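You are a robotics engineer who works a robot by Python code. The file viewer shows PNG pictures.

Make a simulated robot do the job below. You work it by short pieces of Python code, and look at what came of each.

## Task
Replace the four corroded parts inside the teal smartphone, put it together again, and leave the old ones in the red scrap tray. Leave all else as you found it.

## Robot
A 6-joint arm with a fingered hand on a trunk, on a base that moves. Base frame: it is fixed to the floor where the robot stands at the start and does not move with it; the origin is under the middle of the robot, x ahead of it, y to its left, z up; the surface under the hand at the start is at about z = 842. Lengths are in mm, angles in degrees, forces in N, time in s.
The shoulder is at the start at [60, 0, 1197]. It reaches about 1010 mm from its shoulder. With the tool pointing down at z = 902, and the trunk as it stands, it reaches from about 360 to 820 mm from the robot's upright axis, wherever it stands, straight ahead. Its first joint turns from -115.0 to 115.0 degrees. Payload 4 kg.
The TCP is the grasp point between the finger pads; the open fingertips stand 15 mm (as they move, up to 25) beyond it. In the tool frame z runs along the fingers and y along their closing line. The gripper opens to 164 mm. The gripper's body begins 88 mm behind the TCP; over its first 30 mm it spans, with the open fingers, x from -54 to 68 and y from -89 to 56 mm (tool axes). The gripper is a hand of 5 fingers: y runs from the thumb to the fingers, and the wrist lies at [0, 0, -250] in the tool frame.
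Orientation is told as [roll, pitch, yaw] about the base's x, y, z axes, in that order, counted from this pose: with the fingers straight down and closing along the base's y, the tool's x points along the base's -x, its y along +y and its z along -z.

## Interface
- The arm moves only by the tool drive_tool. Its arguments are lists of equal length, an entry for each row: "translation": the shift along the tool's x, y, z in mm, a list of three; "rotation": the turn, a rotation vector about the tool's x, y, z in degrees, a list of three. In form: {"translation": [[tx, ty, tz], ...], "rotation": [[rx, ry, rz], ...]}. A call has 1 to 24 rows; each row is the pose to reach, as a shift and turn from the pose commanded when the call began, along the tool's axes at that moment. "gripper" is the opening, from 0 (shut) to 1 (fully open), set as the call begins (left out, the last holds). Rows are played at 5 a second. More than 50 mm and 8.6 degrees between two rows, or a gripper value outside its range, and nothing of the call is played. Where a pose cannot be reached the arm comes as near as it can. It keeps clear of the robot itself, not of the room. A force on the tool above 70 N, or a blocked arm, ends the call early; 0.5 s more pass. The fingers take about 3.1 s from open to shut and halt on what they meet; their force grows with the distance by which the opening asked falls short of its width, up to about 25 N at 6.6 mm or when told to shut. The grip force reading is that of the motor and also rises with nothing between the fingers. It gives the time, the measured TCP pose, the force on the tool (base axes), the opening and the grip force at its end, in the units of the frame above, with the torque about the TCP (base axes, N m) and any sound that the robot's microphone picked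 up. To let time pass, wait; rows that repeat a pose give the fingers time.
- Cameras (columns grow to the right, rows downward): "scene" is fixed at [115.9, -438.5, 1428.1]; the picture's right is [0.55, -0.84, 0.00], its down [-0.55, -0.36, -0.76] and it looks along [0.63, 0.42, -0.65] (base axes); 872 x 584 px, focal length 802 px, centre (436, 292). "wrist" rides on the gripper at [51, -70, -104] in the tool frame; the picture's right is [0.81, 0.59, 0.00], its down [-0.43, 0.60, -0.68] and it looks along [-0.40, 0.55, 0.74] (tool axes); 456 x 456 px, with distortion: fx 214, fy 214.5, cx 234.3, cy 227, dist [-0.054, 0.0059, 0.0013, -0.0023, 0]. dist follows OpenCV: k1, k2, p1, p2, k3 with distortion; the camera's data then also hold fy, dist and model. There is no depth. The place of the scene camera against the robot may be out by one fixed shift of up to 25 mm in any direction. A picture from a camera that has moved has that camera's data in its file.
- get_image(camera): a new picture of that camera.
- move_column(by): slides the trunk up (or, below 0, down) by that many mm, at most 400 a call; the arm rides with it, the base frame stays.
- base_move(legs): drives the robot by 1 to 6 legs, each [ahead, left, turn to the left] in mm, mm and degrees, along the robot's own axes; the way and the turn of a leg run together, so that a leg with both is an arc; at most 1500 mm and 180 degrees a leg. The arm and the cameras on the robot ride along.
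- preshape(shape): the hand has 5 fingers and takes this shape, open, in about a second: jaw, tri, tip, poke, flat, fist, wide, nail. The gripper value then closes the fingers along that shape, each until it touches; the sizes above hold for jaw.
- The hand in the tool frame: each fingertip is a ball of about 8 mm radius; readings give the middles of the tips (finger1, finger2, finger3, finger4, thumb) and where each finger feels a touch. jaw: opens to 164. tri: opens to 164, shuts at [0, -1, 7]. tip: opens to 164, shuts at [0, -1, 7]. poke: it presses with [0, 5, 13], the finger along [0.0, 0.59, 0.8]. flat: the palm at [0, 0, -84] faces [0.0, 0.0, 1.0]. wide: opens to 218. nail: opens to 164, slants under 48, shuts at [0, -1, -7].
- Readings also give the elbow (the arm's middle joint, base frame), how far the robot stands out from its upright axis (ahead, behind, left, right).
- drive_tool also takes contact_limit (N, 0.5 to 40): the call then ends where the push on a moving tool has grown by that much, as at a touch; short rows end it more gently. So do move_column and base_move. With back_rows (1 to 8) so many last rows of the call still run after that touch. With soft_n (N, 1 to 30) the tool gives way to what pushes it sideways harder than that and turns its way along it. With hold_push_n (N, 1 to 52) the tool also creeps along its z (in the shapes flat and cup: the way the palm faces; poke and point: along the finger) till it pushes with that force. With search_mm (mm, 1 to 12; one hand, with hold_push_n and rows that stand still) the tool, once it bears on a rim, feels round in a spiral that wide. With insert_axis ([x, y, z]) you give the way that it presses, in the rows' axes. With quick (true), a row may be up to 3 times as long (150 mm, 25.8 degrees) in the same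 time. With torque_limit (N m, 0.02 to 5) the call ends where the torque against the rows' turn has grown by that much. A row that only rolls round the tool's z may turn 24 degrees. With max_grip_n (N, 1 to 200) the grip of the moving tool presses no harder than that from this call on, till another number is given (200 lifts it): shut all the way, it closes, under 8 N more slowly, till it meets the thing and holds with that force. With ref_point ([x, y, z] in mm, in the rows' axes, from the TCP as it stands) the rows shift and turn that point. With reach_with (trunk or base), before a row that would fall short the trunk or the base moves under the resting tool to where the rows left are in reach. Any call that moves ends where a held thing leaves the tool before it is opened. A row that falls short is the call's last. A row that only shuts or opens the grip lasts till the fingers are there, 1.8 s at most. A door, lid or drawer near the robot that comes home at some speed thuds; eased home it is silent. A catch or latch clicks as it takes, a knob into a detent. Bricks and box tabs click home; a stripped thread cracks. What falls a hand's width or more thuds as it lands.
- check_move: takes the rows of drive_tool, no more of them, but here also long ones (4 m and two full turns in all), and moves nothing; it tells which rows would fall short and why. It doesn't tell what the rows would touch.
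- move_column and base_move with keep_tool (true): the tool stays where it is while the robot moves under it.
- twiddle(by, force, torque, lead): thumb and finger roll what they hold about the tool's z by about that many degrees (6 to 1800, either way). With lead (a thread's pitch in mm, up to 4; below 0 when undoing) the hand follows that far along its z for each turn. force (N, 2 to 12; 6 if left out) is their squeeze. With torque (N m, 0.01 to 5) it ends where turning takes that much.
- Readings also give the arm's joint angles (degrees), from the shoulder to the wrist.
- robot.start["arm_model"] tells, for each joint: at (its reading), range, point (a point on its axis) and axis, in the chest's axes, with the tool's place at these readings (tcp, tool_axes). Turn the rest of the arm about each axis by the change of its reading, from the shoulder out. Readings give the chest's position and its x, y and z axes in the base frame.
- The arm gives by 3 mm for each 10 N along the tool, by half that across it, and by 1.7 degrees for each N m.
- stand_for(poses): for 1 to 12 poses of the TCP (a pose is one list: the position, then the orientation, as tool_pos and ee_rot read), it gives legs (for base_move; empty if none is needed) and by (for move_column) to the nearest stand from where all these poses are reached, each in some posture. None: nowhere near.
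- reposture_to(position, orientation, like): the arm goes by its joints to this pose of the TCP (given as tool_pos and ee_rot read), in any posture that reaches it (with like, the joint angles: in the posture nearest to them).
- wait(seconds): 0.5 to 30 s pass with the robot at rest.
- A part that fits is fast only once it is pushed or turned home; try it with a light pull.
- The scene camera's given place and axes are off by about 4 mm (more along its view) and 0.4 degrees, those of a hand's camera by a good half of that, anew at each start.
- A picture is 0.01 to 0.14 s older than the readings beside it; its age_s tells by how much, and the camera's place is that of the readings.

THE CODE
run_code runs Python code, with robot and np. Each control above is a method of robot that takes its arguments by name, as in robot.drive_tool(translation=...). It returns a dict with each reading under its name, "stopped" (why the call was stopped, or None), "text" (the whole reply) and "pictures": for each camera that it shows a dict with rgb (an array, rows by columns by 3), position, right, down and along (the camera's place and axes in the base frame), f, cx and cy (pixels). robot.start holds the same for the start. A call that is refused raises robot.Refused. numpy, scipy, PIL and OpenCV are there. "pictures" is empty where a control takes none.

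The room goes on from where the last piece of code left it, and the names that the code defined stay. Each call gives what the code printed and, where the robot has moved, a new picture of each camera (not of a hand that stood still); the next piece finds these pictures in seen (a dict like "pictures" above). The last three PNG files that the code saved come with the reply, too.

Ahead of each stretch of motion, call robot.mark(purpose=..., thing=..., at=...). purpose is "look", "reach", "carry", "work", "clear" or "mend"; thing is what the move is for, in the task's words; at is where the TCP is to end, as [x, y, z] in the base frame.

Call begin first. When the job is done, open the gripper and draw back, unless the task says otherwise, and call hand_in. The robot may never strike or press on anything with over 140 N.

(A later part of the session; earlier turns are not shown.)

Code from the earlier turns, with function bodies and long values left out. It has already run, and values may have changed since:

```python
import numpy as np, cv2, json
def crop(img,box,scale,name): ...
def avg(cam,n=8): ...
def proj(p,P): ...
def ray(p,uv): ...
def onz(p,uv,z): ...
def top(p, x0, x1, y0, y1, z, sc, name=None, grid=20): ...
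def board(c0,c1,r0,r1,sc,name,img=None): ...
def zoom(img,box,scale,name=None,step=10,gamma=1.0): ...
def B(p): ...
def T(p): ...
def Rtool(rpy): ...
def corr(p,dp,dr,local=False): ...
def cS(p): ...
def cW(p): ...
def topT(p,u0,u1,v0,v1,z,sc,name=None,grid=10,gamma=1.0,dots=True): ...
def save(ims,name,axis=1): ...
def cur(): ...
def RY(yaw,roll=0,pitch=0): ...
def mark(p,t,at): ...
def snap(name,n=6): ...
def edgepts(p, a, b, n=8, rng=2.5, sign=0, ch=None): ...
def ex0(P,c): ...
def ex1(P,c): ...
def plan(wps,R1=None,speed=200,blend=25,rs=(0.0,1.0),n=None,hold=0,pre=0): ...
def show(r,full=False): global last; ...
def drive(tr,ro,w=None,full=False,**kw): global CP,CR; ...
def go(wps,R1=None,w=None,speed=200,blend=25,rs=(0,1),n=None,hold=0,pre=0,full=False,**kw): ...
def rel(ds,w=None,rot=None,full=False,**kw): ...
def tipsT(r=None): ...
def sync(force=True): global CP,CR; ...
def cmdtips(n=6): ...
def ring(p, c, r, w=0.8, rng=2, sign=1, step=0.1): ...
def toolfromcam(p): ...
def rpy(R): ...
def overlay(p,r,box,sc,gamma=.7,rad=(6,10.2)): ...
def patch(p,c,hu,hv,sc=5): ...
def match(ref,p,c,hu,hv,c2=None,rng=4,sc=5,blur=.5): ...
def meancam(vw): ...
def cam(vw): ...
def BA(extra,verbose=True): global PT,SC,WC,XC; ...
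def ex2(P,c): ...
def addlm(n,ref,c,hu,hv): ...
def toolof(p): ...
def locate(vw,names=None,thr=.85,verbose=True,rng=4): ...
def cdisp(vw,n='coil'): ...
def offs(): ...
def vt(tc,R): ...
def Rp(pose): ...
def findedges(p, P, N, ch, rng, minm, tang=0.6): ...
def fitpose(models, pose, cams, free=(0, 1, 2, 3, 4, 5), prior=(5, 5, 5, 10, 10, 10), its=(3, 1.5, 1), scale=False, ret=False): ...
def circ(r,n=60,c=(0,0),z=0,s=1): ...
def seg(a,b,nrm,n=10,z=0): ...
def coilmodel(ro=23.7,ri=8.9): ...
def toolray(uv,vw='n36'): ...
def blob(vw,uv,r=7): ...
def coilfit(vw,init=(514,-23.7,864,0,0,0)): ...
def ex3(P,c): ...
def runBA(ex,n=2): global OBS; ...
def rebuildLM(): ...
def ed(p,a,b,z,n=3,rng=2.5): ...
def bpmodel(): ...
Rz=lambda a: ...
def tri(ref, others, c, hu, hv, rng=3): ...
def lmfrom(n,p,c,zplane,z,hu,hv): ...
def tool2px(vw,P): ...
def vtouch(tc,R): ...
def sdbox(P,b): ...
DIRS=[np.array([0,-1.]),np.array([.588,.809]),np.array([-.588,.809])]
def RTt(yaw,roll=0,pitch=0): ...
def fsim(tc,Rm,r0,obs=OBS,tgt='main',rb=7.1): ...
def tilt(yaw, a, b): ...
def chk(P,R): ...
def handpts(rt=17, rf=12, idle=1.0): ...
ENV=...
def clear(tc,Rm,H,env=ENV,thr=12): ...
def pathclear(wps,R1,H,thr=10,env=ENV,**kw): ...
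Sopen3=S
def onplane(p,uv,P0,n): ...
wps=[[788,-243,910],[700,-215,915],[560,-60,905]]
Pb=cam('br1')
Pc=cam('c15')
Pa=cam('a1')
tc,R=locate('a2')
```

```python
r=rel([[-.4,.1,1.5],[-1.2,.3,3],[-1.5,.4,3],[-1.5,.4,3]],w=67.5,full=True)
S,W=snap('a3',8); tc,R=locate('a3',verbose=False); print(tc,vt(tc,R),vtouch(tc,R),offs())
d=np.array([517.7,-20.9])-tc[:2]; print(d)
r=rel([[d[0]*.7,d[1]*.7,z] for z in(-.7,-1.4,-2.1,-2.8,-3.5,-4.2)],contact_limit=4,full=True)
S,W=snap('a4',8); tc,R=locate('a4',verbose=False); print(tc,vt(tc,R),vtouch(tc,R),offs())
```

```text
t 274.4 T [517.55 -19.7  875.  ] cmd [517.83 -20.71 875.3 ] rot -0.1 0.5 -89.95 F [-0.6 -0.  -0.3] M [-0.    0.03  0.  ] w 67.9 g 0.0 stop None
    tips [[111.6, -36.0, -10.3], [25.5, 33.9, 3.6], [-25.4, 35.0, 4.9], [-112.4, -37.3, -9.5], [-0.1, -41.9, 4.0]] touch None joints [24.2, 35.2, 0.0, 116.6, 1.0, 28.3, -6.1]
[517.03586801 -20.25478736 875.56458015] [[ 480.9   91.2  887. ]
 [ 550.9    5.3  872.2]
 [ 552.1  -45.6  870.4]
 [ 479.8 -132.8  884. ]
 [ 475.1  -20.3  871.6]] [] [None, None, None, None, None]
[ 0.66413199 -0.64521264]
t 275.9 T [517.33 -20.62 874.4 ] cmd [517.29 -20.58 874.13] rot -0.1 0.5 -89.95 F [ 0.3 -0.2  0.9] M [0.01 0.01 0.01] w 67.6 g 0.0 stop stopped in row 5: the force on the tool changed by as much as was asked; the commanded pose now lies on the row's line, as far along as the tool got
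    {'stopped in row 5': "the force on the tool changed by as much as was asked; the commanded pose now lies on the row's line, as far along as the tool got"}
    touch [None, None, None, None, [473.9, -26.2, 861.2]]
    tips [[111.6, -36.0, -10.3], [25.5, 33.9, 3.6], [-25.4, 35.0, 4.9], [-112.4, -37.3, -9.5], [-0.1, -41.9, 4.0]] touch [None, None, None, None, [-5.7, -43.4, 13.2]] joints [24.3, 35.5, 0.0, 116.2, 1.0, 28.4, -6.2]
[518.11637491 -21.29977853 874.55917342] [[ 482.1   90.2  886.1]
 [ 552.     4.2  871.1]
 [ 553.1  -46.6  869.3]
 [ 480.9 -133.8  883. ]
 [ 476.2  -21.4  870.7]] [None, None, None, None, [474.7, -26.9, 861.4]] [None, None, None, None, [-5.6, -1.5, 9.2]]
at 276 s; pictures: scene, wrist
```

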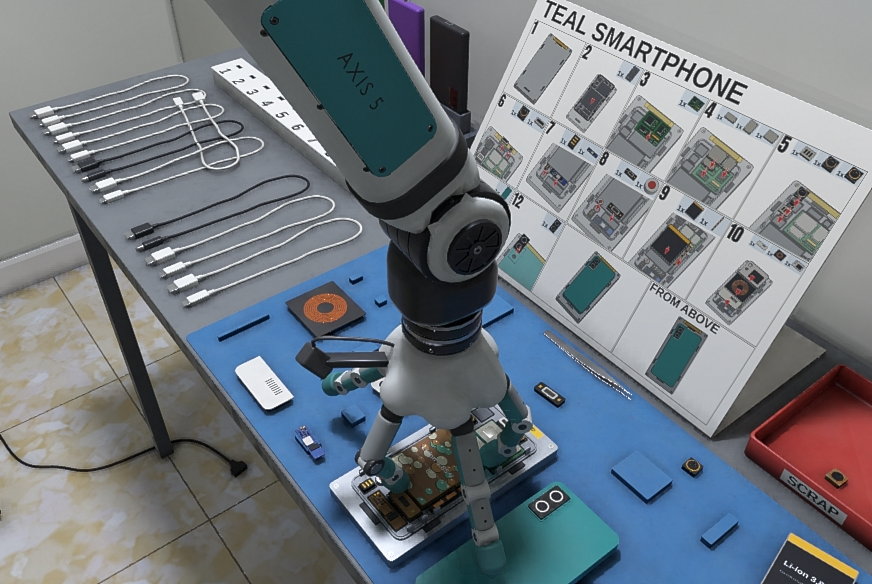

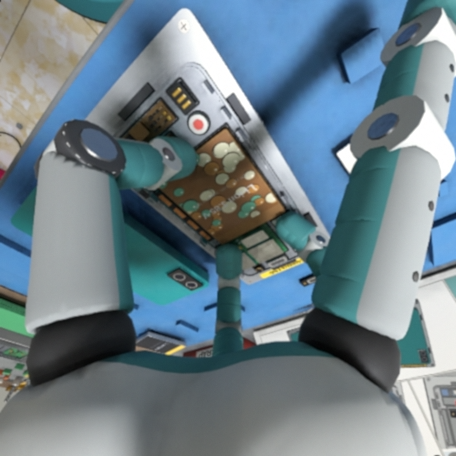

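```python
mark('work','corroded battery',[517.6,-21,871])
r=rel([[0,0,-1.2],[0,0,-2.2],[0,0,-2.2]],full=True)
r=rel([[0,0,-1.1],[0,0,-2.2]]+[[0,0,-2.4]]*4,w=0,max_grip_n=7.5,full=True)
S,W=snap('a5',4); tc,R=locate('a5',verbose=False); print(tc,vt(tc,R),vtouch(tc,R),offs())
```

```text
t 276.5 T [518.18 -20.32 874.4 ] cmd [517.29 -20.58 871.93] rot -0.4 0.4 -90.05 F [-0.6 -0.4  4.9] M [-0.01  0.23 -0.05] w 67.9 g 0.1 stop None
    touch [None, None, None, None, [475.4, -23.1, 861.0]]
    tips [[111.6, -36.0, -10.3], [25.5, 33.9, 3.6], [-25.4, 35.0, 4.9], [-112.4, -37.3, -9.5], [-0.4, -40.7, 4.1]] touch [None, None, None, None, [-2.9, -42.7, 13.7]] joints [24.2, 35.6, 0.0, 116.2, 0.9, 28.6, -6.1]
t 278.1 T [520.59 -20.24 870.2 ] cmd [519.74 -20.26 870.71] rot 0.4 0.4 -90.05 F [ 5.7  0.1 -1.7] M [ 0.02 -0.    0.  ] w 60.4 g 7.6 stop stopped in row 6: the held thing left the tool; the commanded pose is now the measured one
    {'mean force': [5.33, -1.69, 0.29], 'stopped in row 6': 'the held thing left the tool; the commanded pose is now the measured one'}
    touch [None, [547.1, 3.6, 861.1], [546.4, -43.0, 861.4], None, None]
    tips [[93.8, -30.0, 2.8], [21.0, 30.9, 1.3], [-20.4, 30.8, 1.1], [-94.9, -31.2, 2.1], [-0.5, -30.5, -3.6]] touch [None, [23.8, 26.4, 9.5], [-22.8, 25.8, 8.8], None, None] joints [24.2, 36.0, 0.0, 116.2, 1.1, 27.4, -6.2]
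[521.02369488 -20.77618248 870.20458864] [[ 490.9   73.   867.9]
 [ 551.9    0.3  869.2]
 [ 551.9  -41.1  869.1]
 [ 489.9 -115.7  867.3]
 [ 490.5  -21.3  873.6]] [None, [547.4, 3.1, 861.0], [546.9, -43.5, 861.4], None, None] [None, [2.8, -4.5, 8.2], [-2.4, -5.0, 7.7], None, None]
at 283 s; pictures: scene, wrist
```

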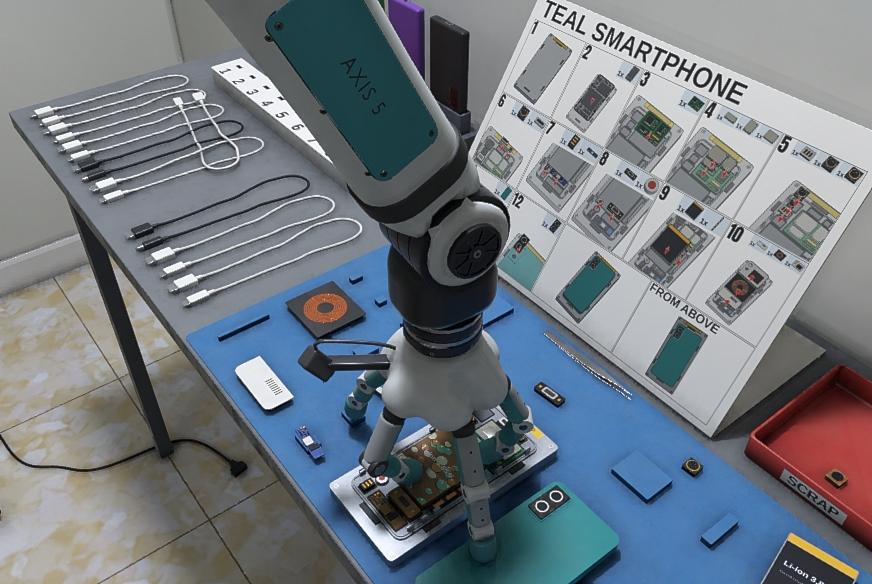

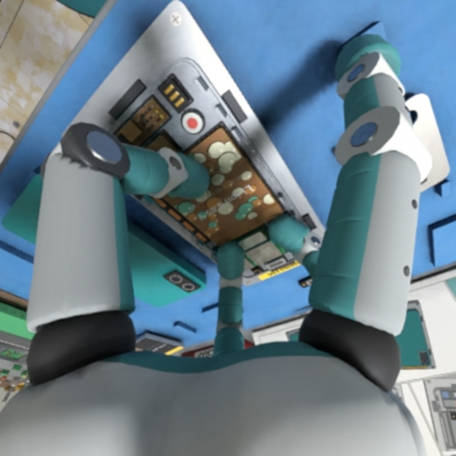

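```python
mark('mend','corroded battery',[518,-21,872])
CP=np.array([520.0,-20.6,870.3]); CR=RY(-90.3,0,-.1)
r=rel([[-.3,0,1.5],[-1,-.2,3],[-1.6,-.3,4.3]]+[[-2,-.4,4.6]]*6,w=66,max_grip_n=4,full=True)
S,W=snap('a6',6); tc,R=locate('a6',verbose=False); print(tc,rpy(R),vt(tc,R),vtouch(tc,R),offs())
```

```text
t 285.3 T [518.06 -20.58 874.1 ] cmd [518.  -21.  874.9] rot 0.3 0.4 -90.05 F [ 1.1 -0.7 -0.7] M [-0.   -0.02  0.03] w 66.7 g 0.1 stop None
    {'mean force': [0.04, 0.27, 0.12]}
    tips [[113.5, -37.4, -10.6], [24.6, 33.8, 3.2], [-24.4, 34.3, 4.1], [-113.3, -36.7, -10.4], [-0.1, -40.7, 3.3]] touch None joints [24.2, 35.2, 0.0, 116.6, 1.0, 28.0, -6.2]
[517.56630647 -20.62541657 874.84523777] [  0.16   0.49 -89.97] [[ 480.1   92.8  886.3]
 [ 551.4    4.   871.9]
 [ 551.9  -45.   870.6]
 [ 480.9 -134.   884.2]
 [ 476.9  -20.7  871.4]] [] [None, None, None, None, None]
at 285 s; pictures: scene, wrist
```

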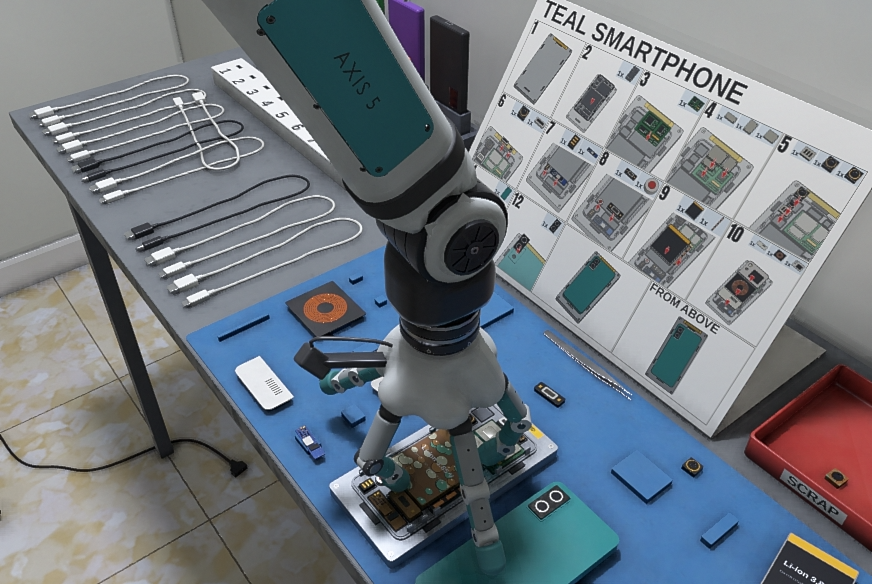

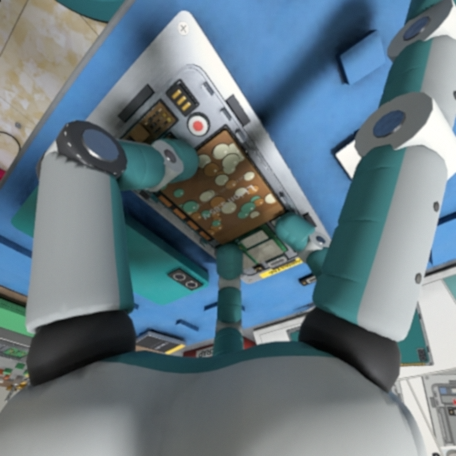

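```python
mark('work','corroded battery',[518,-21,871])
r=rel([[.4,0,-1],[.5,0,-2.2],[.5,0,-3.3],[.5,0,-3.3]],full=True)
S,W=snap('a7',4); tc,R=locate('a7',verbose=False); print(tc,rpy(R),vt(tc,R),vtouch(tc,R),offs())
r=rel([[0,0,-1.1],[0,0,-2.2]]+[[0,0,-2.5]]*4,w=55,max_grip_n=4,full=True)
S,W=snap('a8',4); tc,R=locate('a8',verbose=False); print(tc,rpy(R),vt(tc,R),vtouch(tc,R),offs())
```

```text
t 286.2 T [516.82 -20.05 873.1 ] cmd [518.5 -21.  871.6] rot -0.1 0.5 -90.05 F [-1.6  0.8  6.8] M [ 0.01  0.28 -0.04] w 66.4 g 0.2 stop None
    touch [None, None, None, None, [474.8, -22.7, 861.4]]
    tips [[113.5, -37.4, -10.6], [24.6, 33.8, 3.2], [-24.4, 34.3, 4.1], [-113.3, -36.7, -10.4], [-0.1, -40.7, 3.3]] touch [None, None, None, None, [-2.8, -42.0, 11.7]] joints [24.3, 35.7, 0.0, 116.2, 0.9, 28.3, -6.0]
[517.66360443 -20.99072203 873.24470065] [ -0.16   0.51 -90.05] [[ 480.4   92.4  885. ]
 [ 551.5    3.6  870.2]
 [ 551.9  -45.4  868.8]
 [ 480.9 -134.3  882.7]
 [ 477.   -21.   870.1]] [None, None, None, None, [475.6, -23.6, 861.6]] [None, None, None, None, [-2.7, -1.3, 8.4]]
t 287.7 T [518.   -21.02 871.6 ] cmd [518.5 -21.  869.1] rot 0.1 0.4 -89.95 F [ 1.8 -0.9  5.6] M [-0.    0.07 -0.02] w 63.3 g 4.2 stop None
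    {'mean force': [1.23, -0.9, 3.94]}
    touch [None, [547.1, 3.9, 860.5], [547.1, -45.8, 862.4], None, [479.3, -20.8, 862.3]]
    tips [[102.2, -32.4, -0.5], [22.5, 32.0, 2.3], [-23.1, 32.8, 2.4], [-100.4, -31.8, -1.5], [-0.6, -38.0, 0.4]] touch [None, [24.8, 29.1, 11.3], [-24.9, 29.1, 9.1], None, [0.2, -38.7, 9.2]] joints [24.3, 35.9, 0.0, 116.4, 1.0, 27.6, -6.1]
[517.80964855 -21.0313942  870.88749169] [  0.06   0.41 -89.97] [[ 485.4   81.1  872.1]
 [ 549.8    1.5  868.8]
 [ 550.6  -44.1  868.4]
 [ 486.1 -121.5  871.6]
 [ 479.8  -21.6  870.4]] [None, [546.9, 3.9, 859.8], [546.9, -45.9, 861.6], None, [479.1, -20.8, 861.7]] [None, [2.3, -2.9, 9.0], [-1.8, -3.7, 6.7], None, [0.8, -0.7, 8.8]]
at 288 s; pictures: scene, wrist
```

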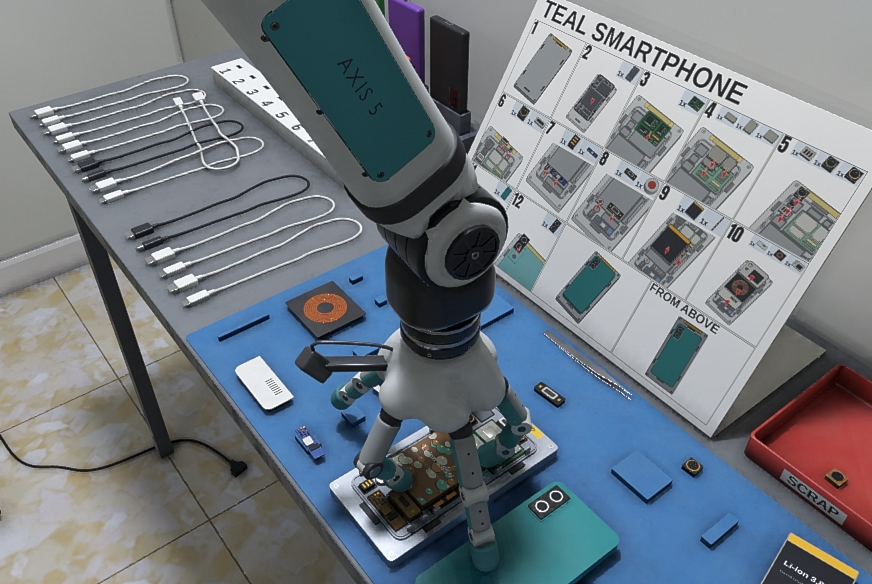

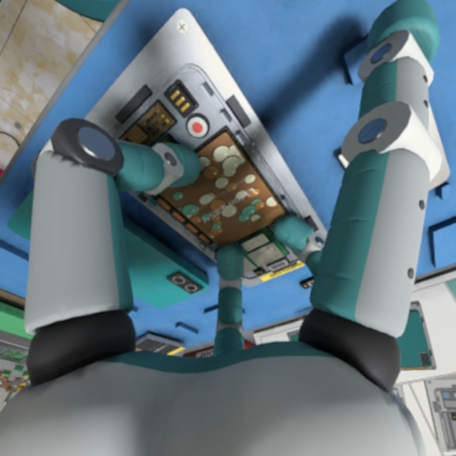

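```python
r=rel([[0,0,-.3],[0,0,-.5],[0,0,-.5],[0,0,-.5]],rot=[[0,-.3,0],[0,-.6,0],[0,-.6,0],[0,-.6,0]],w=50,max_grip_n=6,full=True)
S,W=snap('a9',4); tc,R=locate('a9',verbose=False); print(tc,rpy(R),vt(tc,R),vtouch(tc,R),offs())
if r['touch'] and r['touch'][4] is not None and r['fingertips'][4][1]<-36:
    r=rel([[0,0,z] for z in (.8,1.6,2.3,3,3.6,4.2,4.8,5.5,6.3,7.3,8.5,10)],full=True)
    S,W=snap('a10',4); tc,R=locate('a10',names=['vib','conn','clampN2','clampL2','scrNL','flex1','flex2','sh2','clampL3']); print(tc,rpy(R),vt(tc,R),vtouch(tc,R),offs())
```

```text
t 288.6 T [518.1  -20.99 871.4 ] cmd [518.5 -21.  868.6] rot 0.6 0.5 -90.05 F [0.9 0.4 4.6] M [-0.07  0.19 -0.03] w 62.9 g 6.0 stop None
    {'mean force': [0.91, -0.53, 4.67]}
    touch [None, [547.5, 4.4, 862.5], [547.8, -45.6, 862.0], None, [478.6, -21.0, 862.3]]
    tips [[96.4, -31.2, 2.4], [21.8, 32.9, 2.3], [-23.1, 32.8, 2.4], [-91.5, -30.0, 4.6], [-0.7, -39.0, 0.3]] touch [None, [25.3, 29.3, 9.4], [-24.7, 29.6, 9.5], None, [-0.1, -39.6, 8.7]] joints [24.3, 35.7, 0.0, 116.7, 1.1, 26.9, -6.2]
[517.90250574 -21.03898208 870.75605659] [  0.51   0.44 -90.  ] [[ 486.7   75.4  868.8]
 [ 550.8    0.8  868.9]
 [ 550.7  -44.1  868.5]
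 [ 487.9 -112.5  865.2]
 [ 478.9  -21.7  870.1]] [None, [547.3, 4.3, 861.8], [547.6, -45.7, 861.3], None, [478.4, -21.1, 861.7]] [None, [3.5, -3.6, 7.1], [-1.6, -3.2, 7.1], None, [0.6, -0.6, 8.4]]
t 290.8 T [516.7  -20.31 874.9 ] cmd [516.67 -20.36 875.05] rot 0.8 0.5 -90.05 F [ 0.2  0.4 -0.5] M [-0.01 -0.    0.02] w 58.4 g 5.8 stop stopped in row 9: the held thing left the tool; the commanded pose is now the measured one
    {'stopped in row 9': 'the held thing left the tool; the commanded pose is now the measured one'}
    tips [[89.2, -29.5, 6.5], [19.0, 27.0, -1.3], [-20.8, 27.2, -0.8], [-90.0, -29.1, 5.2], [1.0, -31.4, -2.7]] touch None joints [24.3, 35.0, 0.0, 117.3, 1.3, 26.9, -6.5]
a10 tool [516.5  -20.89 874.42] [  0.86   0.5  -89.94] corr [ 0.09 -0.34 -0.43  0.04 -0.01  0.02] [('vib', 0.99, [0.1, 0.0]), ('conn', 0.98, [-0.0, -0.0]), ('clampN2', 0.98, [-0.3, 0.4]), ('clampL2', 0.99, [0.1, 0.1]), ('scrNL', 0.99, [0.1, -0.1]), ('flex1', 0.99, [-0.1, -0.3]), ('flex2', 0.99, [0.1, -0.2]), ('sh2', 0.95, [-0.1, -0.4]), ('clampL3', 0.99, [0.1, 0.2])]
[516.50320429 -20.89313372 874.42131031] [  0.86   0.5  -89.94] [[ 487.    68.3  868.3]
 [ 543.5   -1.9  876.3]
 [ 543.7  -41.7  875.5]
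 [ 487.6 -110.9  868. ]
 [ 485.1  -19.9  876.7]] [] [None, None, None, None, None]
at 291 s; pictures: scene, wrist
```

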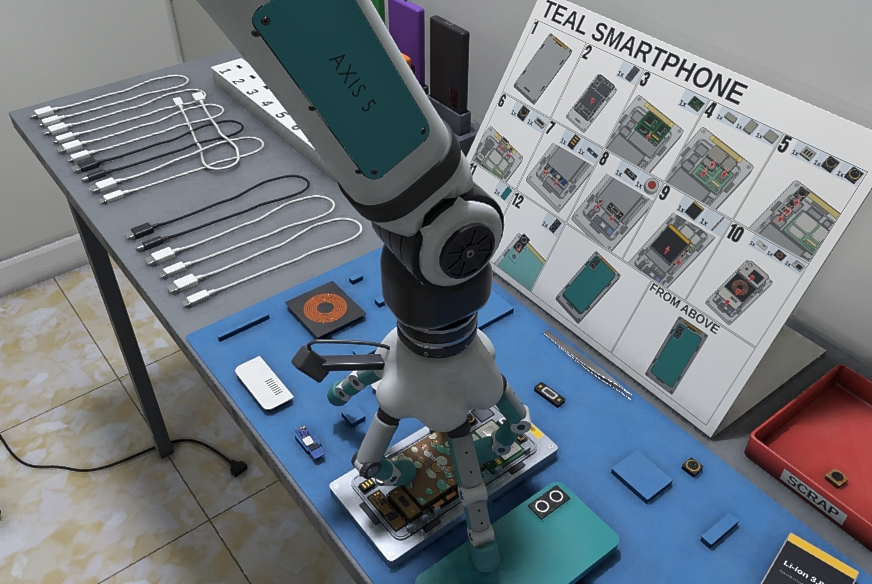

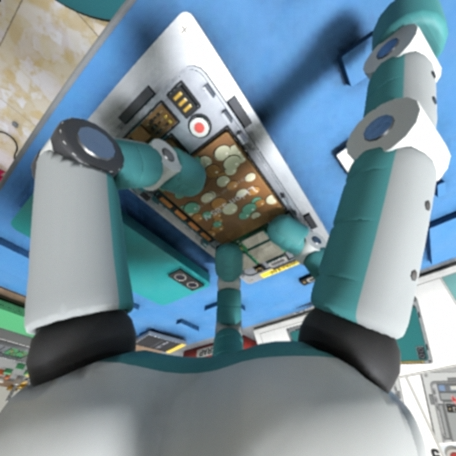

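```python
OB2={'strip':(485,538,-56.5,-52.3,860.4),'spk':(463.8,476,-52,-20.1,861.4),'sim':(550.3,561.5,-5,9,859.3),'board':(547.3,586,-58,-9.2,858.7),'sh2':(552,563,-36.5,-15,861.2),'cam2':(565.6,575.6,-4.1,5.9,862.4),'rimL':(445,602,10.5,13.5,858.3),'floor':(445,602,-61,13.5,857.3),'main':(478.7,546,-48.6,7,862.7)}
for i,(a,b) in enumerate([(457,463),(470,476),(484,490),(532.5,538.8),(551,557),(583.3,591)]):
    OB2['pL%d'%i]=(a,b,10.2,12.3,865.5); OB2['pR%d'%i]=(a,b,-60.6,-58.5,865.5)
mark('mend','corroded battery',[524.4,-20.8,865.2])
CP=np.array([516.6,-20.6,874.7])
r=go([[519,-20.8,879],[524.4,-20.8,877],[524.4,-20.8,870.5]],RY(-18.1),w=54,max_grip_n=200,speed=60,blend=3,rs=(0.1,.8),hold=1,full=True)
S,W=snap('a11',8); tc,R=locate('a11'); print(vt(tc,R))
topT(cam('a11'),440,570,-72,24,862.6,8,'a1.png',grid=10,gamma=.8);
```

```text
t 295.1 T [523.47 -20.94 870.6 ] cmd [524.4 -20.8 870.5] rot 0.4 -0.1 -17.65 F [-0.3  0.5  1.2] M [-0.03 -0.01  0.  ] w 53.8 g 0.1 stop None
    tips [[112.9, -35.5, -10.9], [20.8, 28.3, -3.4], [-20.4, 27.7, -4.3], [-111.4, -36.1, -10.3], [0.1, -34.6, -4.6]] touch None joints [24.2, 36.6, 0.0, 115.2, 0.8, 27.9, -78.2]
a11 tool [523.97 -21.25 870.33] [  0.42  -0.09 -17.63] corr [ 0.73 -0.27 -0.02 -0.04 -0.02  0.05] [('padD', 0.89, [0.3, 0.2]), ('blob1', 0.98, [-0.2, -0.2]), ('blob2', 0.98, [0.0, -0.1]), ('bb0', 0.91, [-0.7, -0.2]), ('bb2', 0.94, [-0.2, -0.1]), ('bb3', 0.95, [1.0, 0.6]), ('bb4', 0.94, [-0.1, 0.2]), ('bb6', 0.93, [-0.0, -0.0]), ('clampN2', 0.93, [0.3, 3.0]), ('sh2', 1.0, [-0.1, -0.3])]
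[[405.6 -21.  880.8]
 [512.7  12.  873.9]
 [551.8  -1.1 874.9]
 [619.2 -89.5 880.5]
 [513.4 -54.2 874.7]]
at 295 s; pictures: scene, wrist, a1.png
```

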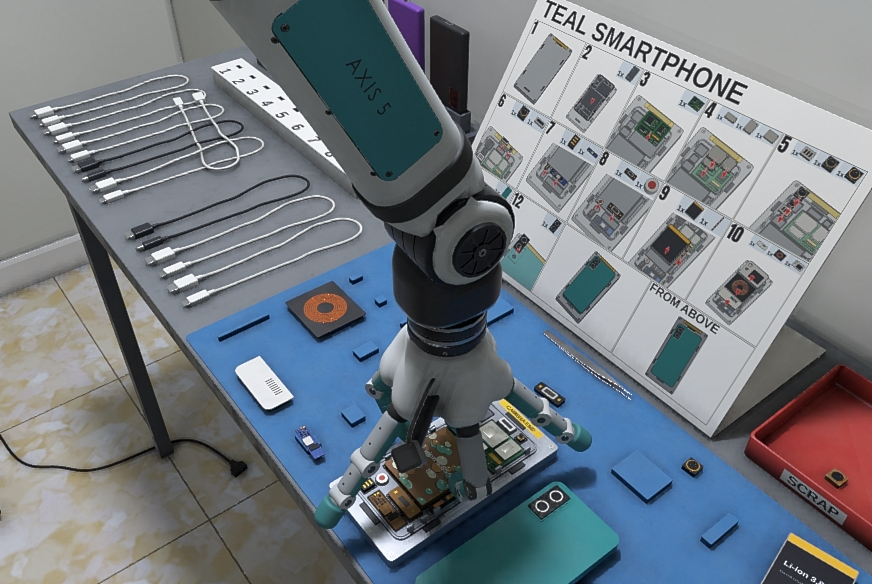

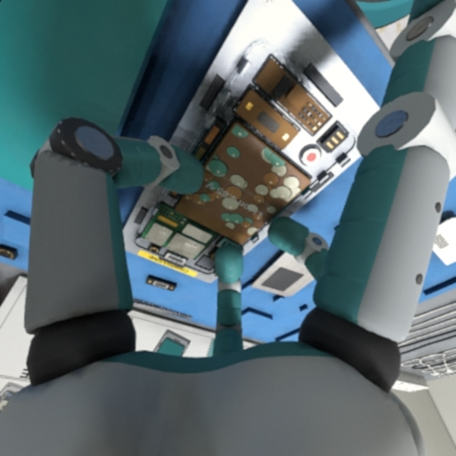

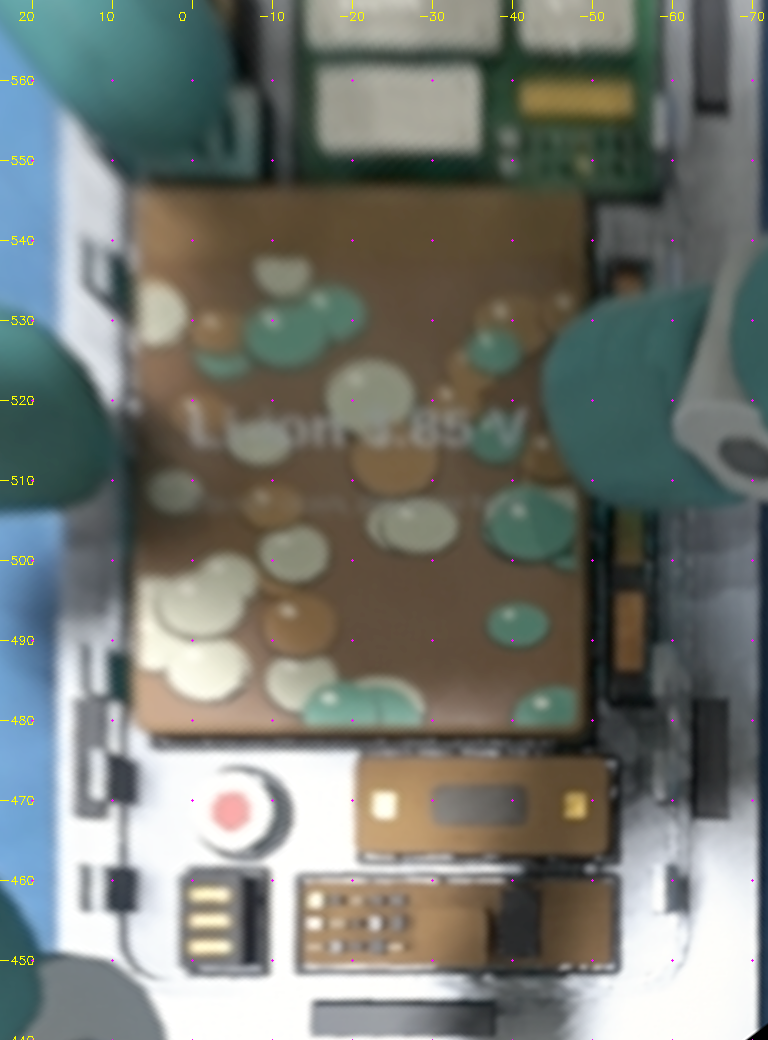

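```python
r=rel([[.6,.4,-1],[.9,.6,-2],[.9,.6,-3],[.9,.6,-3.8],[.9,.6,-4.6],[.9,.6,-5.4],[.9,.6,-6.2]],w=55.5,contact_limit=4,full=True)
S,W=snap('a12',6); tc,R=locate('a12',verbose=False); print(tc,rpy(R),vt(tc,R),vtouch(tc,R),offs())
```

```text
t 297.2 T [525.18 -21.31 866.5 ] cmd [525.09 -21.13 865.93] rot 0.1 -0.2 -17.65 F [ 0.6 -1.2  1.9] M [-0.03 -0.   -0.02] w 54.7 g 0.1 stop stopped in row 7: the force on the tool changed by as much as was asked; the commanded pose now lies on the row's line, as far along as the tool got
    {'stopped in row 7': "the force on the tool changed by as much as was asked; the commanded pose now lies on the row's line, as far along as the tool got"}
    touch [None, None, None, None, [517.3, -53.7, 860.1]]
    tips [[112.9, -35.5, -10.9], [21.2, 28.8, -3.4], [-21.0, 29.3, -2.8], [-111.4, -36.1, -10.3], [-0.4, -34.4, -3.4]] touch [None, None, None, None, [-2.3, -33.3, 6.3]] joints [24.1, 37.1, 0.0, 115.0, 0.5, 27.6, -78.0]
[524.89229893 -21.17799827 866.67546854] [  0.38  -0.08 -17.56] [[406.5 -21.  877.2]
 [513.4  12.7 870.2]
 [553.7   0.4 869.7]
 [620.2 -89.3 876.9]
 [514.9 -54.1 869.8]] [None, None, None, None, [517.1, -53.6, 860.2]] [None, None, None, None, [-1.9, 1.1, 9.7]]
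at 297 s; pictures: scene, wrist
```

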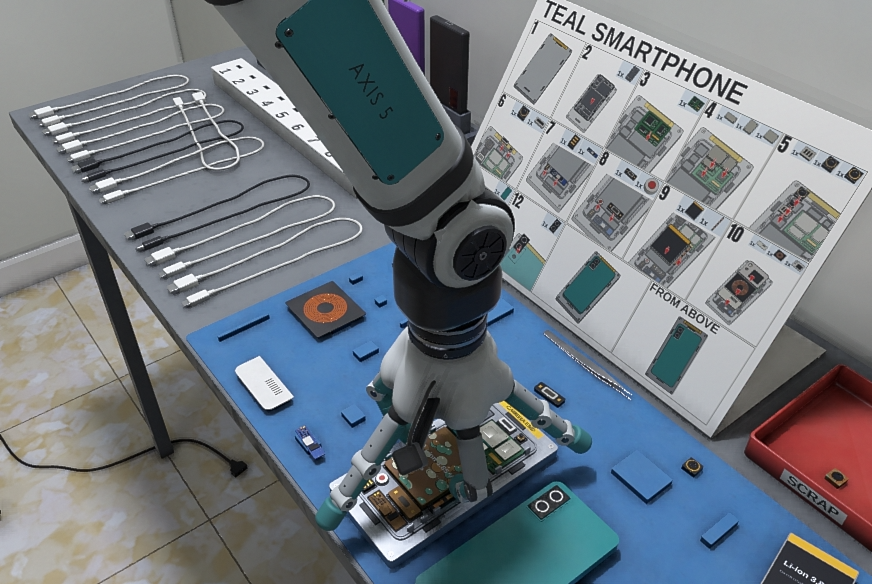

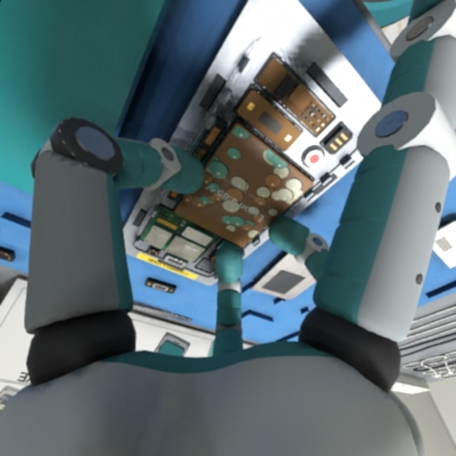

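```python
mark('work','corroded battery',[524.9,-21,864])
r=rel([[0,0,-.8],[0,0,-1.2]])
r=rel([[0,0,-1.1],[0,0,-2.1]]+[[0,0,-2.5]]*3,w=40,max_grip_n=5,full=True)
S,W=snap('a13',4); tc,R=locate('a13',verbose=False); print(tc,rpy(R),vt(tc,R),vtouch(tc,R),offs())
```

```text
t 298.1 T [525.37 -20.92 866.  ] cmd [525.09 -21.13 864.73] rot 0.1 -0.2 -17.65 F [ 0.2 -1.   3.6] M [-0.1   0.06  0.02] w 54.7 g 0.1 stop None
    touch [None, None, None, None, [517.8, -53.1, 861.0]]
t 299.5 T [525.12 -21.12 863.4 ] cmd [525.09 -21.13 862.23] rot 0.1 -0.1 -17.75 F [-1.7 -1.5  6.7] M [-0.18  0.06 -0.1 ] w 52.5 g 5.3 stop None
    {'mean force': [-2.24, -0.81, 6.43]}
    touch [None, [512.0, 6.5, 860.5], [546.2, -1.1, 859.9], None, [514.4, -50.3, 860.8]]
    tips [[100.8, -33.1, -1.0], [20.2, 28.0, -4.3], [-21.1, 26.9, -5.3], [-99.8, -31.8, 0.2], [0.0, -33.5, -4.9]] touch [None, [20.9, 22.3, 2.9], [-14.0, 25.5, 3.6], None, [1.3, -31.1, 2.5]] joints [23.9, 37.6, 0.0, 114.6, 0.2, 27.6, -77.3]
[525.18783498 -20.7958488  864.14829591] [  0.17  -0.11 -17.78] [[419.1 -21.5 864.9]
 [514.5  12.  868.5]
 [553.5  -1.6 869.6]
 [610.5 -81.5 864. ]
 [514.9 -52.7 868.9]] [None, [512.1, 6.8, 861.3], [546.3, -0.8, 860.7], None, [514.5, -50.0, 861.6]] [None, [0.7, -5.7, 7.2], [7.1, -1.4, 8.9], None, [1.3, 2.4, 7.4]]
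at 299 s; pictures: scene, wrist
```

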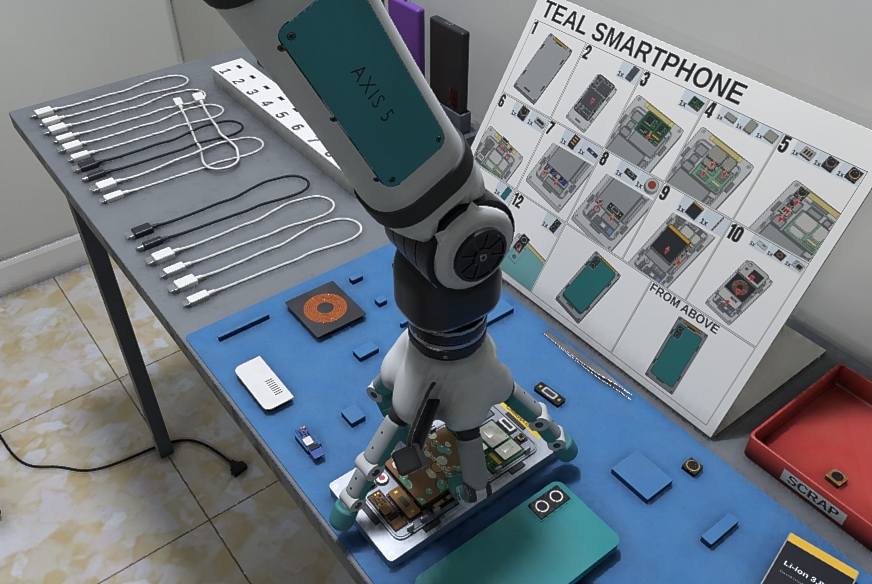

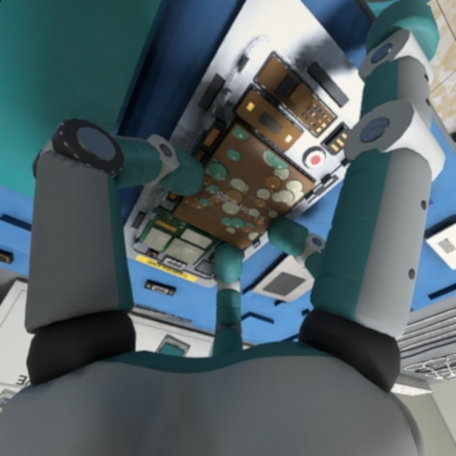

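```python
r=rel([[.15,0,-.3]]*4,w=0,max_grip_n=13,full=True)
S,W=snap('a14',4); tc,R=locate('a14',verbose=False); print(tc,rpy(R),vt(tc,R),vtouch(tc,R),offs())
if r['stopped'] is None and r['touch'] and all(r['touch'][i] is not None for i in(1,2,4)) and r['width']>48:
    r=rel([[0,0,z] for z in (.8,1.6,2.3,3,3.6,4.2,4.8,5.5,6.3,7.3,8.5,10,12,14)],full=True)
    S,W=snap('a15',4); tc,R=locate('a15',names=['vib','conn','clampN2','clampL2','scrNL','flex1','flex2','sh2','clampL3','padD']); print(tc,rpy(R),vt(tc,R),vtouch(tc,R),offs())
```

```text
t 300.4 T [525.15 -21.21 863.3 ] cmd [525.24 -21.13 861.93] rot 0.0 0.0 -17.85 F [-2.4 -1.   7.6] M [-0.15  0.16 -0.11] w 52.4 g 13.5 stop None
    {'mean force': [-2.74, -0.39, 8.01]}
    touch [[429.2, -22.5, 853.3], [511.4, 6.5, 860.5], [546.6, -0.5, 860.0], None, [513.3, -49.9, 860.5]]
    tips [[93.4, -29.8, 2.3], [20.2, 28.0, -4.3], [-19.9, 26.1, -4.9], [-91.4, -29.7, 4.9], [0.0, -33.5, -4.9]] touch [[90.9, -30.6, 10.0], [21.6, 22.2, 2.8], [-14.1, 26.3, 3.3], None, [2.5, -30.9, 2.8]] joints [23.9, 37.7, 0.0, 114.5, 0.0, 27.8, -77.1]
[525.30895117 -20.98691124 863.93013538] [  0.11  -0.09 -17.8 ] [[427.3 -20.8 861.4]
 [514.6  11.8 868.3]
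 [552.2  -2.2 868.9]
 [603.3 -77.2 859.1]
 [515.1 -52.9 868.8]] [[429.4, -22.3, 853.7], [511.5, 6.8, 861.1], [546.8, -0.3, 860.7], None, [513.5, -49.6, 861.1]] [[-2.5, -0.8, 7.7], [1.4, -5.8, 7.1], [5.8, 0.2, 8.2], None, [2.5, 2.6, 7.7]]
t 303.5 T [524.92 -19.92 876.6 ] cmd [525.24 -21.13 875.93] rot 0.5 -0.1 -17.75 F [ 0.5  0.2 -1.2] M [ 0.02 -0.    0.01] w 52.4 g 13.1 stop None
    {'heard': 'pop'}
    touch [None, [508.9, 9.6, 872.9], [544.2, 1.5, 875.6], None, [511.6, -46.7, 872.3]]
    tips [[89.5, -29.2, 5.6], [22.4, 28.7, -3.9], [-18.2, 25.5, -5.7], [-89.1, -29.0, 4.4], [0.2, -33.2, -3.5]] touch [None, [24.3, 23.2, 3.9], [-11.8, 26.3, 1.3], None, [4.5, -29.6, 4.0]] joints [24.1, 35.8, 0.0, 115.2, 0.7, 28.7, -78.1]
a15 tool [525.1  -20.2  877.03] [  0.45  -0.17 -17.63] corr [ 0.47  0.06  0.53 -0.07 -0.02  0.02] [('flex2', 0.89, [0.0, 0.0]), ('padD', 0.91, [-0.1, 0.1])]
[525.10090965 -20.20321401 877.02575106] [  0.45  -0.17 -17.63] [[431.  -20.9 870.9]
 [512.4  13.9 881.1]
 [550.1  -1.5 883. ]
 [601.3 -74.8 872.7]
 [514.8 -51.8 880.3]] [None, [509.0, 9.3, 873.2], [544.3, 1.3, 876.0], None, [511.9, -47.0, 872.8]] [None, [1.9, -5.5, 7.8], [6.4, 0.8, 7.0], None, [4.3, 3.6, 7.5]]
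at 304 s; pictures: scene, wrist
```

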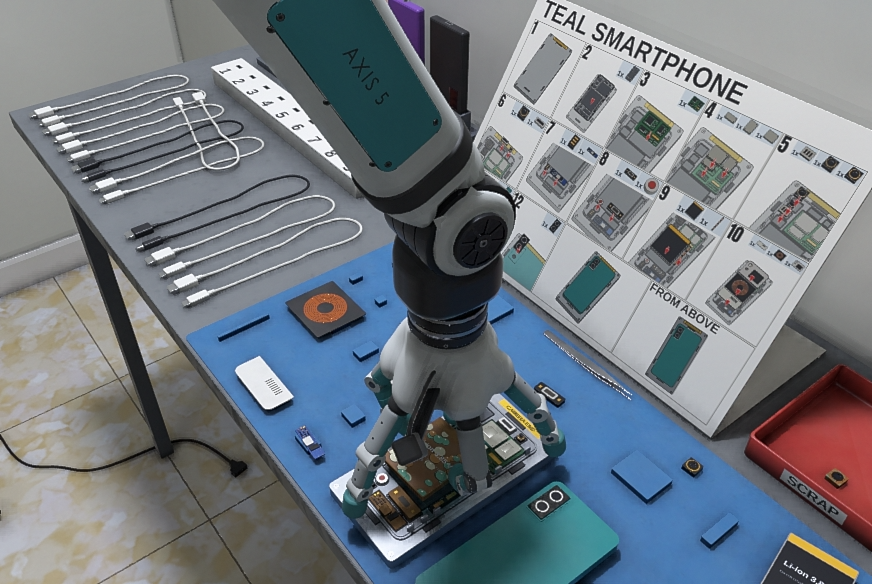

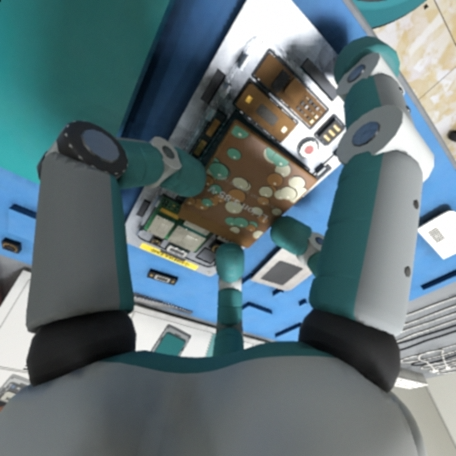

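```python
SH=np.array([60,0,1197.])
def wdist(P,Rm): return np.linalg.norm(B(np.array(P)-250*Rm[:,2])-SH)
print(wdist((796.5,-243,870.5),RTt(*tilt(-60,-10,0))),wdist((790,-250,850),RTt(-90))-31,wdist((790,-245,904),RTt(*tilt(-60,-10,0))))
WMAX=wdist((796.5,-243,870.5),RTt(*tilt(-60,-10,0)))
def handpts(rt=17,rf=12,idle=1.,zt=-8):
    P=[]
    for n,r0,kz in zip(DIRS,(rt,rf,rf),(-46,-40,-40)):
        sl=np.radians(58-np.clip((r0-31)/13,0,1)*58); z0=-8+np.clip((r0-31)/13,0,1)*15
        pts=np.array([(r0,z0),(r0+21*np.sin(sl),z0-21*np.cos(sl)),(min(65+(r0-21.5)*.55,72),kz),(45,-90)])
        for a,b in zip(pts[:-1],pts[1:]):
            for s_ in np.linspace(0,1,6): q=a+(b-a)*s_; P.append((*(q[0]*n),q[1],10.))
    for sx in(1,-1):
        n=np.array([sx*.951,-.309]); tip=np.array([118,-11])*(1-idle)+np.array([94,5.4])*idle
        pts=np.array([tip,tip*.45+np.array([45,-90])*.55+[14,6],(45,-90)])
        for a,b in zip(pts[:-1],pts[1:]):
            for s_ in np.linspace(0,1,7): q=a+(b-a)*s_; P.append((*(q[0]*n),q[1],10.))
    P+=[(0,0,-110,58),(0,0,-150,48),(0,0,-200,45),(0,0,-250,55),(51,-70,-112,22)]
    return np.array(P)
ENV['wall']=(912,1000,-900,600,900); ENV['dark']=(740,900,-520,-378,875)
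def clear(tc,Rm,H,env=ENV,thr=12):
    P=np.array(tc)+H[:,:3]@Rm.T; out={}
    for k,b in env.items():
        hz=50 if k!='wall' else 1e3; top=b[4] if k!='wall' else 1800
        c=np.array([(b[0]+b[1])/2,(b[2]+b[3])/2,top-hz]); h=np.array([(b[1]-b[0])/2,(b[3]-b[2])/2,hz]); q=np.abs(P-c)-h
        d=(np.linalg.norm(np.maximum(q,0),axis=-1)+np.minimum(q.max(-1),0)-H[:,3]).min()
        if d<thr: out[k]=round(float(d),1)
    df=np.maximum((746+.3*(P[:,2]-840)-P[:,0])*.958,0); dv=np.maximum(-145-P[:,1],0); d=(np.hypot(df,dv)-H[:,3]).min()
    if d<thr+10: out['board']=round(float(d),1)
    return out
def traypose(corners,Hs,yaws,margin=5,cm=3,n=6):
    res=[]
    for yaw in yaws:
        for ro in (-8,-4,0,4):
            for pi in (-8,-12,-16,-20):
                Rm=RTt(yaw,ro,pi); K=corners@Rm.T; u=755+margin-K[:,0].min()
                for du in (0,10):
                  for v in (-225,-240,-255,-270):
                    if v+K[:,1].max()>-176-margin or v+K[:,1].min()<-307+margin: continue
                    for z in np.arange(858,900,3.):
                        P=(u+du,v,z)
                        if wdist(P,Rm)>WMAX: continue
                        if all(not [k for k,d in clear(P,Rm,H,thr=cm).items() if d<(cm if k!='board' else cm+6)] for H in Hs):
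                            res.append((round(z+K[:,2].mean()-843+.1*abs(pi),1),yaw,ro,pi,np.round(P,1).tolist(),round(z+K[:,2].min()-843,1))); break
    res.sort(); return res[:n]
RmT=np.stack([T(c) for c in R.T],1)
bc=np.array([[510.3+a*33.9,-18.9+b*28,870+a*2.2] for a in(-1,1) for b in(-1,1)]); bct=(bc-tc)@RmT
for x in traypose(bct,[handpts(33,33,1),handpts(37,37,0)],(-20,-30,-40,-50,-60,-70)): print(x)
```

```text
761.7315931120692 756.2034214018663 753.6791659210185
(np.float64(22.6), -50, 4, -12, [812.5, -240.0, 873.0], np.float64(10.1))
(np.float64(24.9), -50, 0, -12, [812.5, -255.0, 876.0], np.float64(12.9))
(np.float64(24.9), -50, 0, -12, [812.5, -240.0, 876.0], np.float64(12.9))
(np.float64(27.1), -50, -8, -8, [813.7, -240.0, 879.0], np.float64(16.4))
(np.float64(27.3), -50, -4, -12, [812.4, -255.0, 879.0], np.float64(15.6))
(np.float64(27.3), -50, -4, -12, [812.4, -240.0, 879.0], np.float64(15.6))
at 304 s; pictures: none, as the robot has not moved
```

```python
CP=np.array([525.1,-20.3,876.6])
Pt=[812,-241,876]; Rt_=RY(-50.3,3,-13.5)
print(chk(Pt,Rt_)[:150]); print(clear(Pt,RTt(-50,3,-13.5),handpts(33,33,1)),clear(Pt,RTt(-50,3,-13.5),handpts(37,37,0)))
wps=[[525,-24,912],[700,-232,922],[808,-241,918],Pt]
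pc=pathclear(wps,Rt_,handpts(33,33,1),speed=160,blend=[25,60,22],rs=(.1,.8)); print(pc)
tr,ro=plan(wps,Rt_,160,[25,60,22],(.1,.8)); print(robot.check_move(translation=tr.tolist(),rotation=ro.tolist())['text'][:200])
```

```text
every row is in reach
fingertips at the last pose, as now bent (base frame): [[636.0, -418.0, 854.0], [709.0, -460.0, 882.0], [720.0, -498.0, 888.0], 
{'mat': 4.0, 'table': 4.4, 'wN': 6.6, 'wR': 8.8, 'board': 19.1} {'board': 18.4}
(20, {'jig': (6.3, [525.0, -21.0, 879.0]), 'phone': (6.2, [525.0, -21.0, 879.0]), 'board': (16.7, [778.0, -239.0, 919.0]), 'wN': (6.3, [812.0, -241.0, 876.0]), 'mat': (4.2, [812.0, -241.0, 876.0]), 'table': (4.5, [812.0, -241.0, 876.0]), 'wR': (8.9, [812.0, -241.0, 876.0])})
every row is in reach
fingertips at the last pose, as now bent (base frame): [[636.0, -418.0, 854.0], [709.0, -460.0, 882.0], [720.0, -498.0, 888.0], [697.0, -584.0, 872.0], [661.0, -502.0, 871.0]]
at 304 s; pictures: scene, wrist
```

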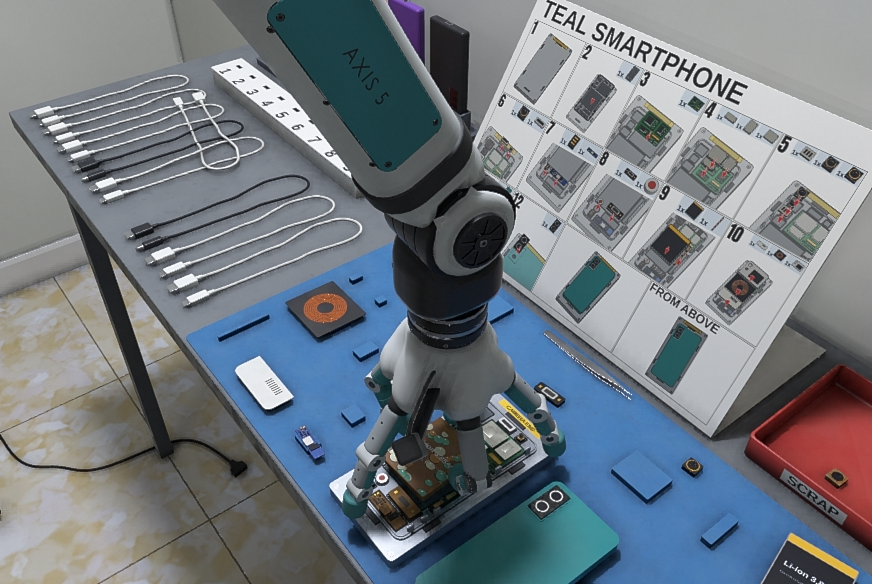

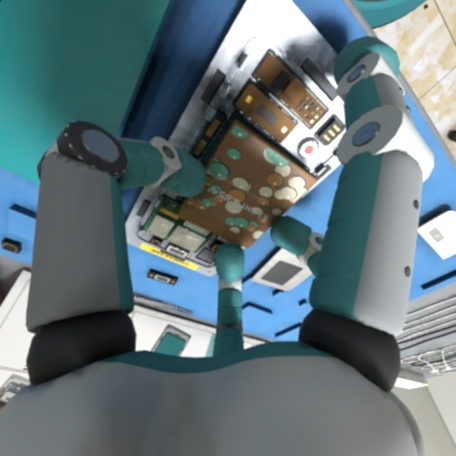

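```python
mark('carry','corroded battery',Pt)
wps[-1]=[812,-241,879]
r=go(wps,Rt_,speed=160,blend=[25,60,22],rs=(.1,.8),full=True)
S,W=snap('t2',4); Sopen4=S
```

```text
t 308.7 T [ 812.27 -240.03  876.8 ] cmd [ 812. -241.  879.] rot 12.7 -5.9 -50.35 F [0.7 0.  0.2] M [ 0.01 -0.01 -0.02] w 48.9 g 13.1 stop None
    touch [None, [814.3, -206.0, 876.6], [835.1, -235.8, 881.3], None, [787.2, -255.7, 867.6]]
    tips [[89.5, -29.2, 5.6], [22.4, 28.7, -3.9], [-17.5, 21.7, -6.6], [-89.1, -29.0, 4.4], [0.0, -33.5, -4.8]] touch [None, [24.8, 23.3, 2.8], [-11.7, 20.5, 1.2], None, [4.8, -30.5, 2.1]] joints [40.5, 79.9, 0.0, 29.8, 9.7, 59.1, -65.9]
at 309 s; pictures: scene, wrist
```

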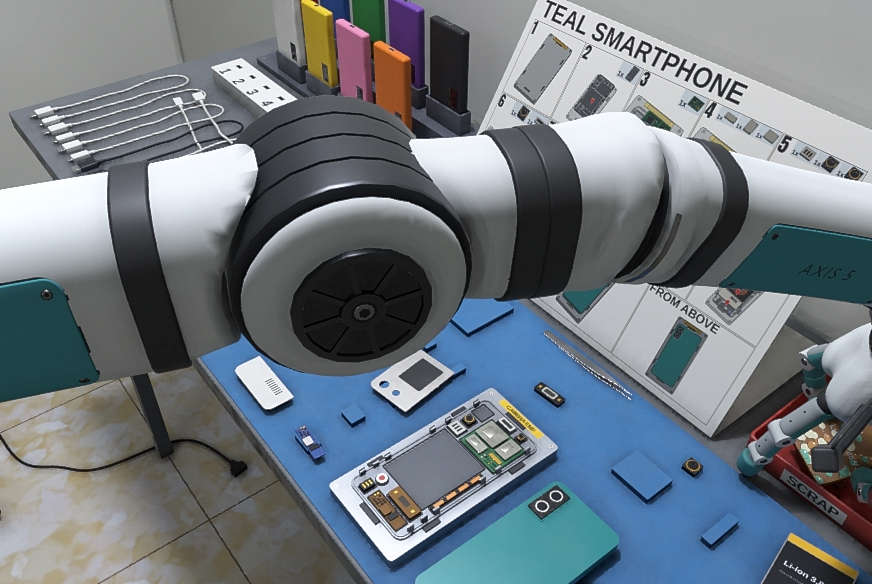

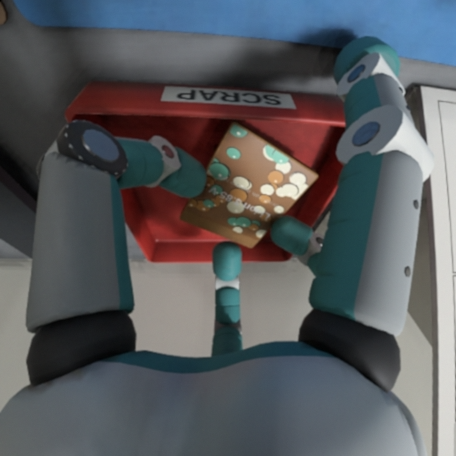

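```python
mark('clear','corroded battery',[812,-241,880])
r=rel([[0,0,0],[0,0,.5],[0,0,1.5]],w=58,max_grip_n=200,full=True)
Sopen4=cS(avg('scene',12))
ims=[topT(p,440,500,-68,18,861.4,11,None,grid=5,gamma=.7) for p in (Sopen4,cam('a11'))]
ims2=[topT(p,440,500,-68,18,861.4,11,None,grid=5,gamma=.7) for p in (cam('a1'),cam('br1'))]
save([np.concatenate(ims,1),np.concatenate(ims2,1)],'m3.png',0)
for n in('a11','a1','br1'): print(n,T(cam(n)['position']).round())
```

```text
t 310.8 T [ 812.8  -238.79  877.9 ] cmd [ 812.  -241.   880.5] rot 12.7 -5.8 -50.35 F [-0.7  0.2 -0.2] M [ 0.04 -0.04  0.01] w 58.5 g 0.0 stop None
    tips [[112.8, -37.5, -11.3], [21.7, 30.3, -0.9], [-21.7, 29.9, -0.8], [-110.8, -36.4, -9.1], [0.2, -37.2, -0.5]] touch None joints [40.4, 79.5, 0.0, 30.5, 9.7, 59.0, -65.9]
a11 [453. -69. 973.]
a1 [450.  30. 983.]
br1 [516.  28. 985.]
at 311 s; pictures: scene, wrist, m3.png
```

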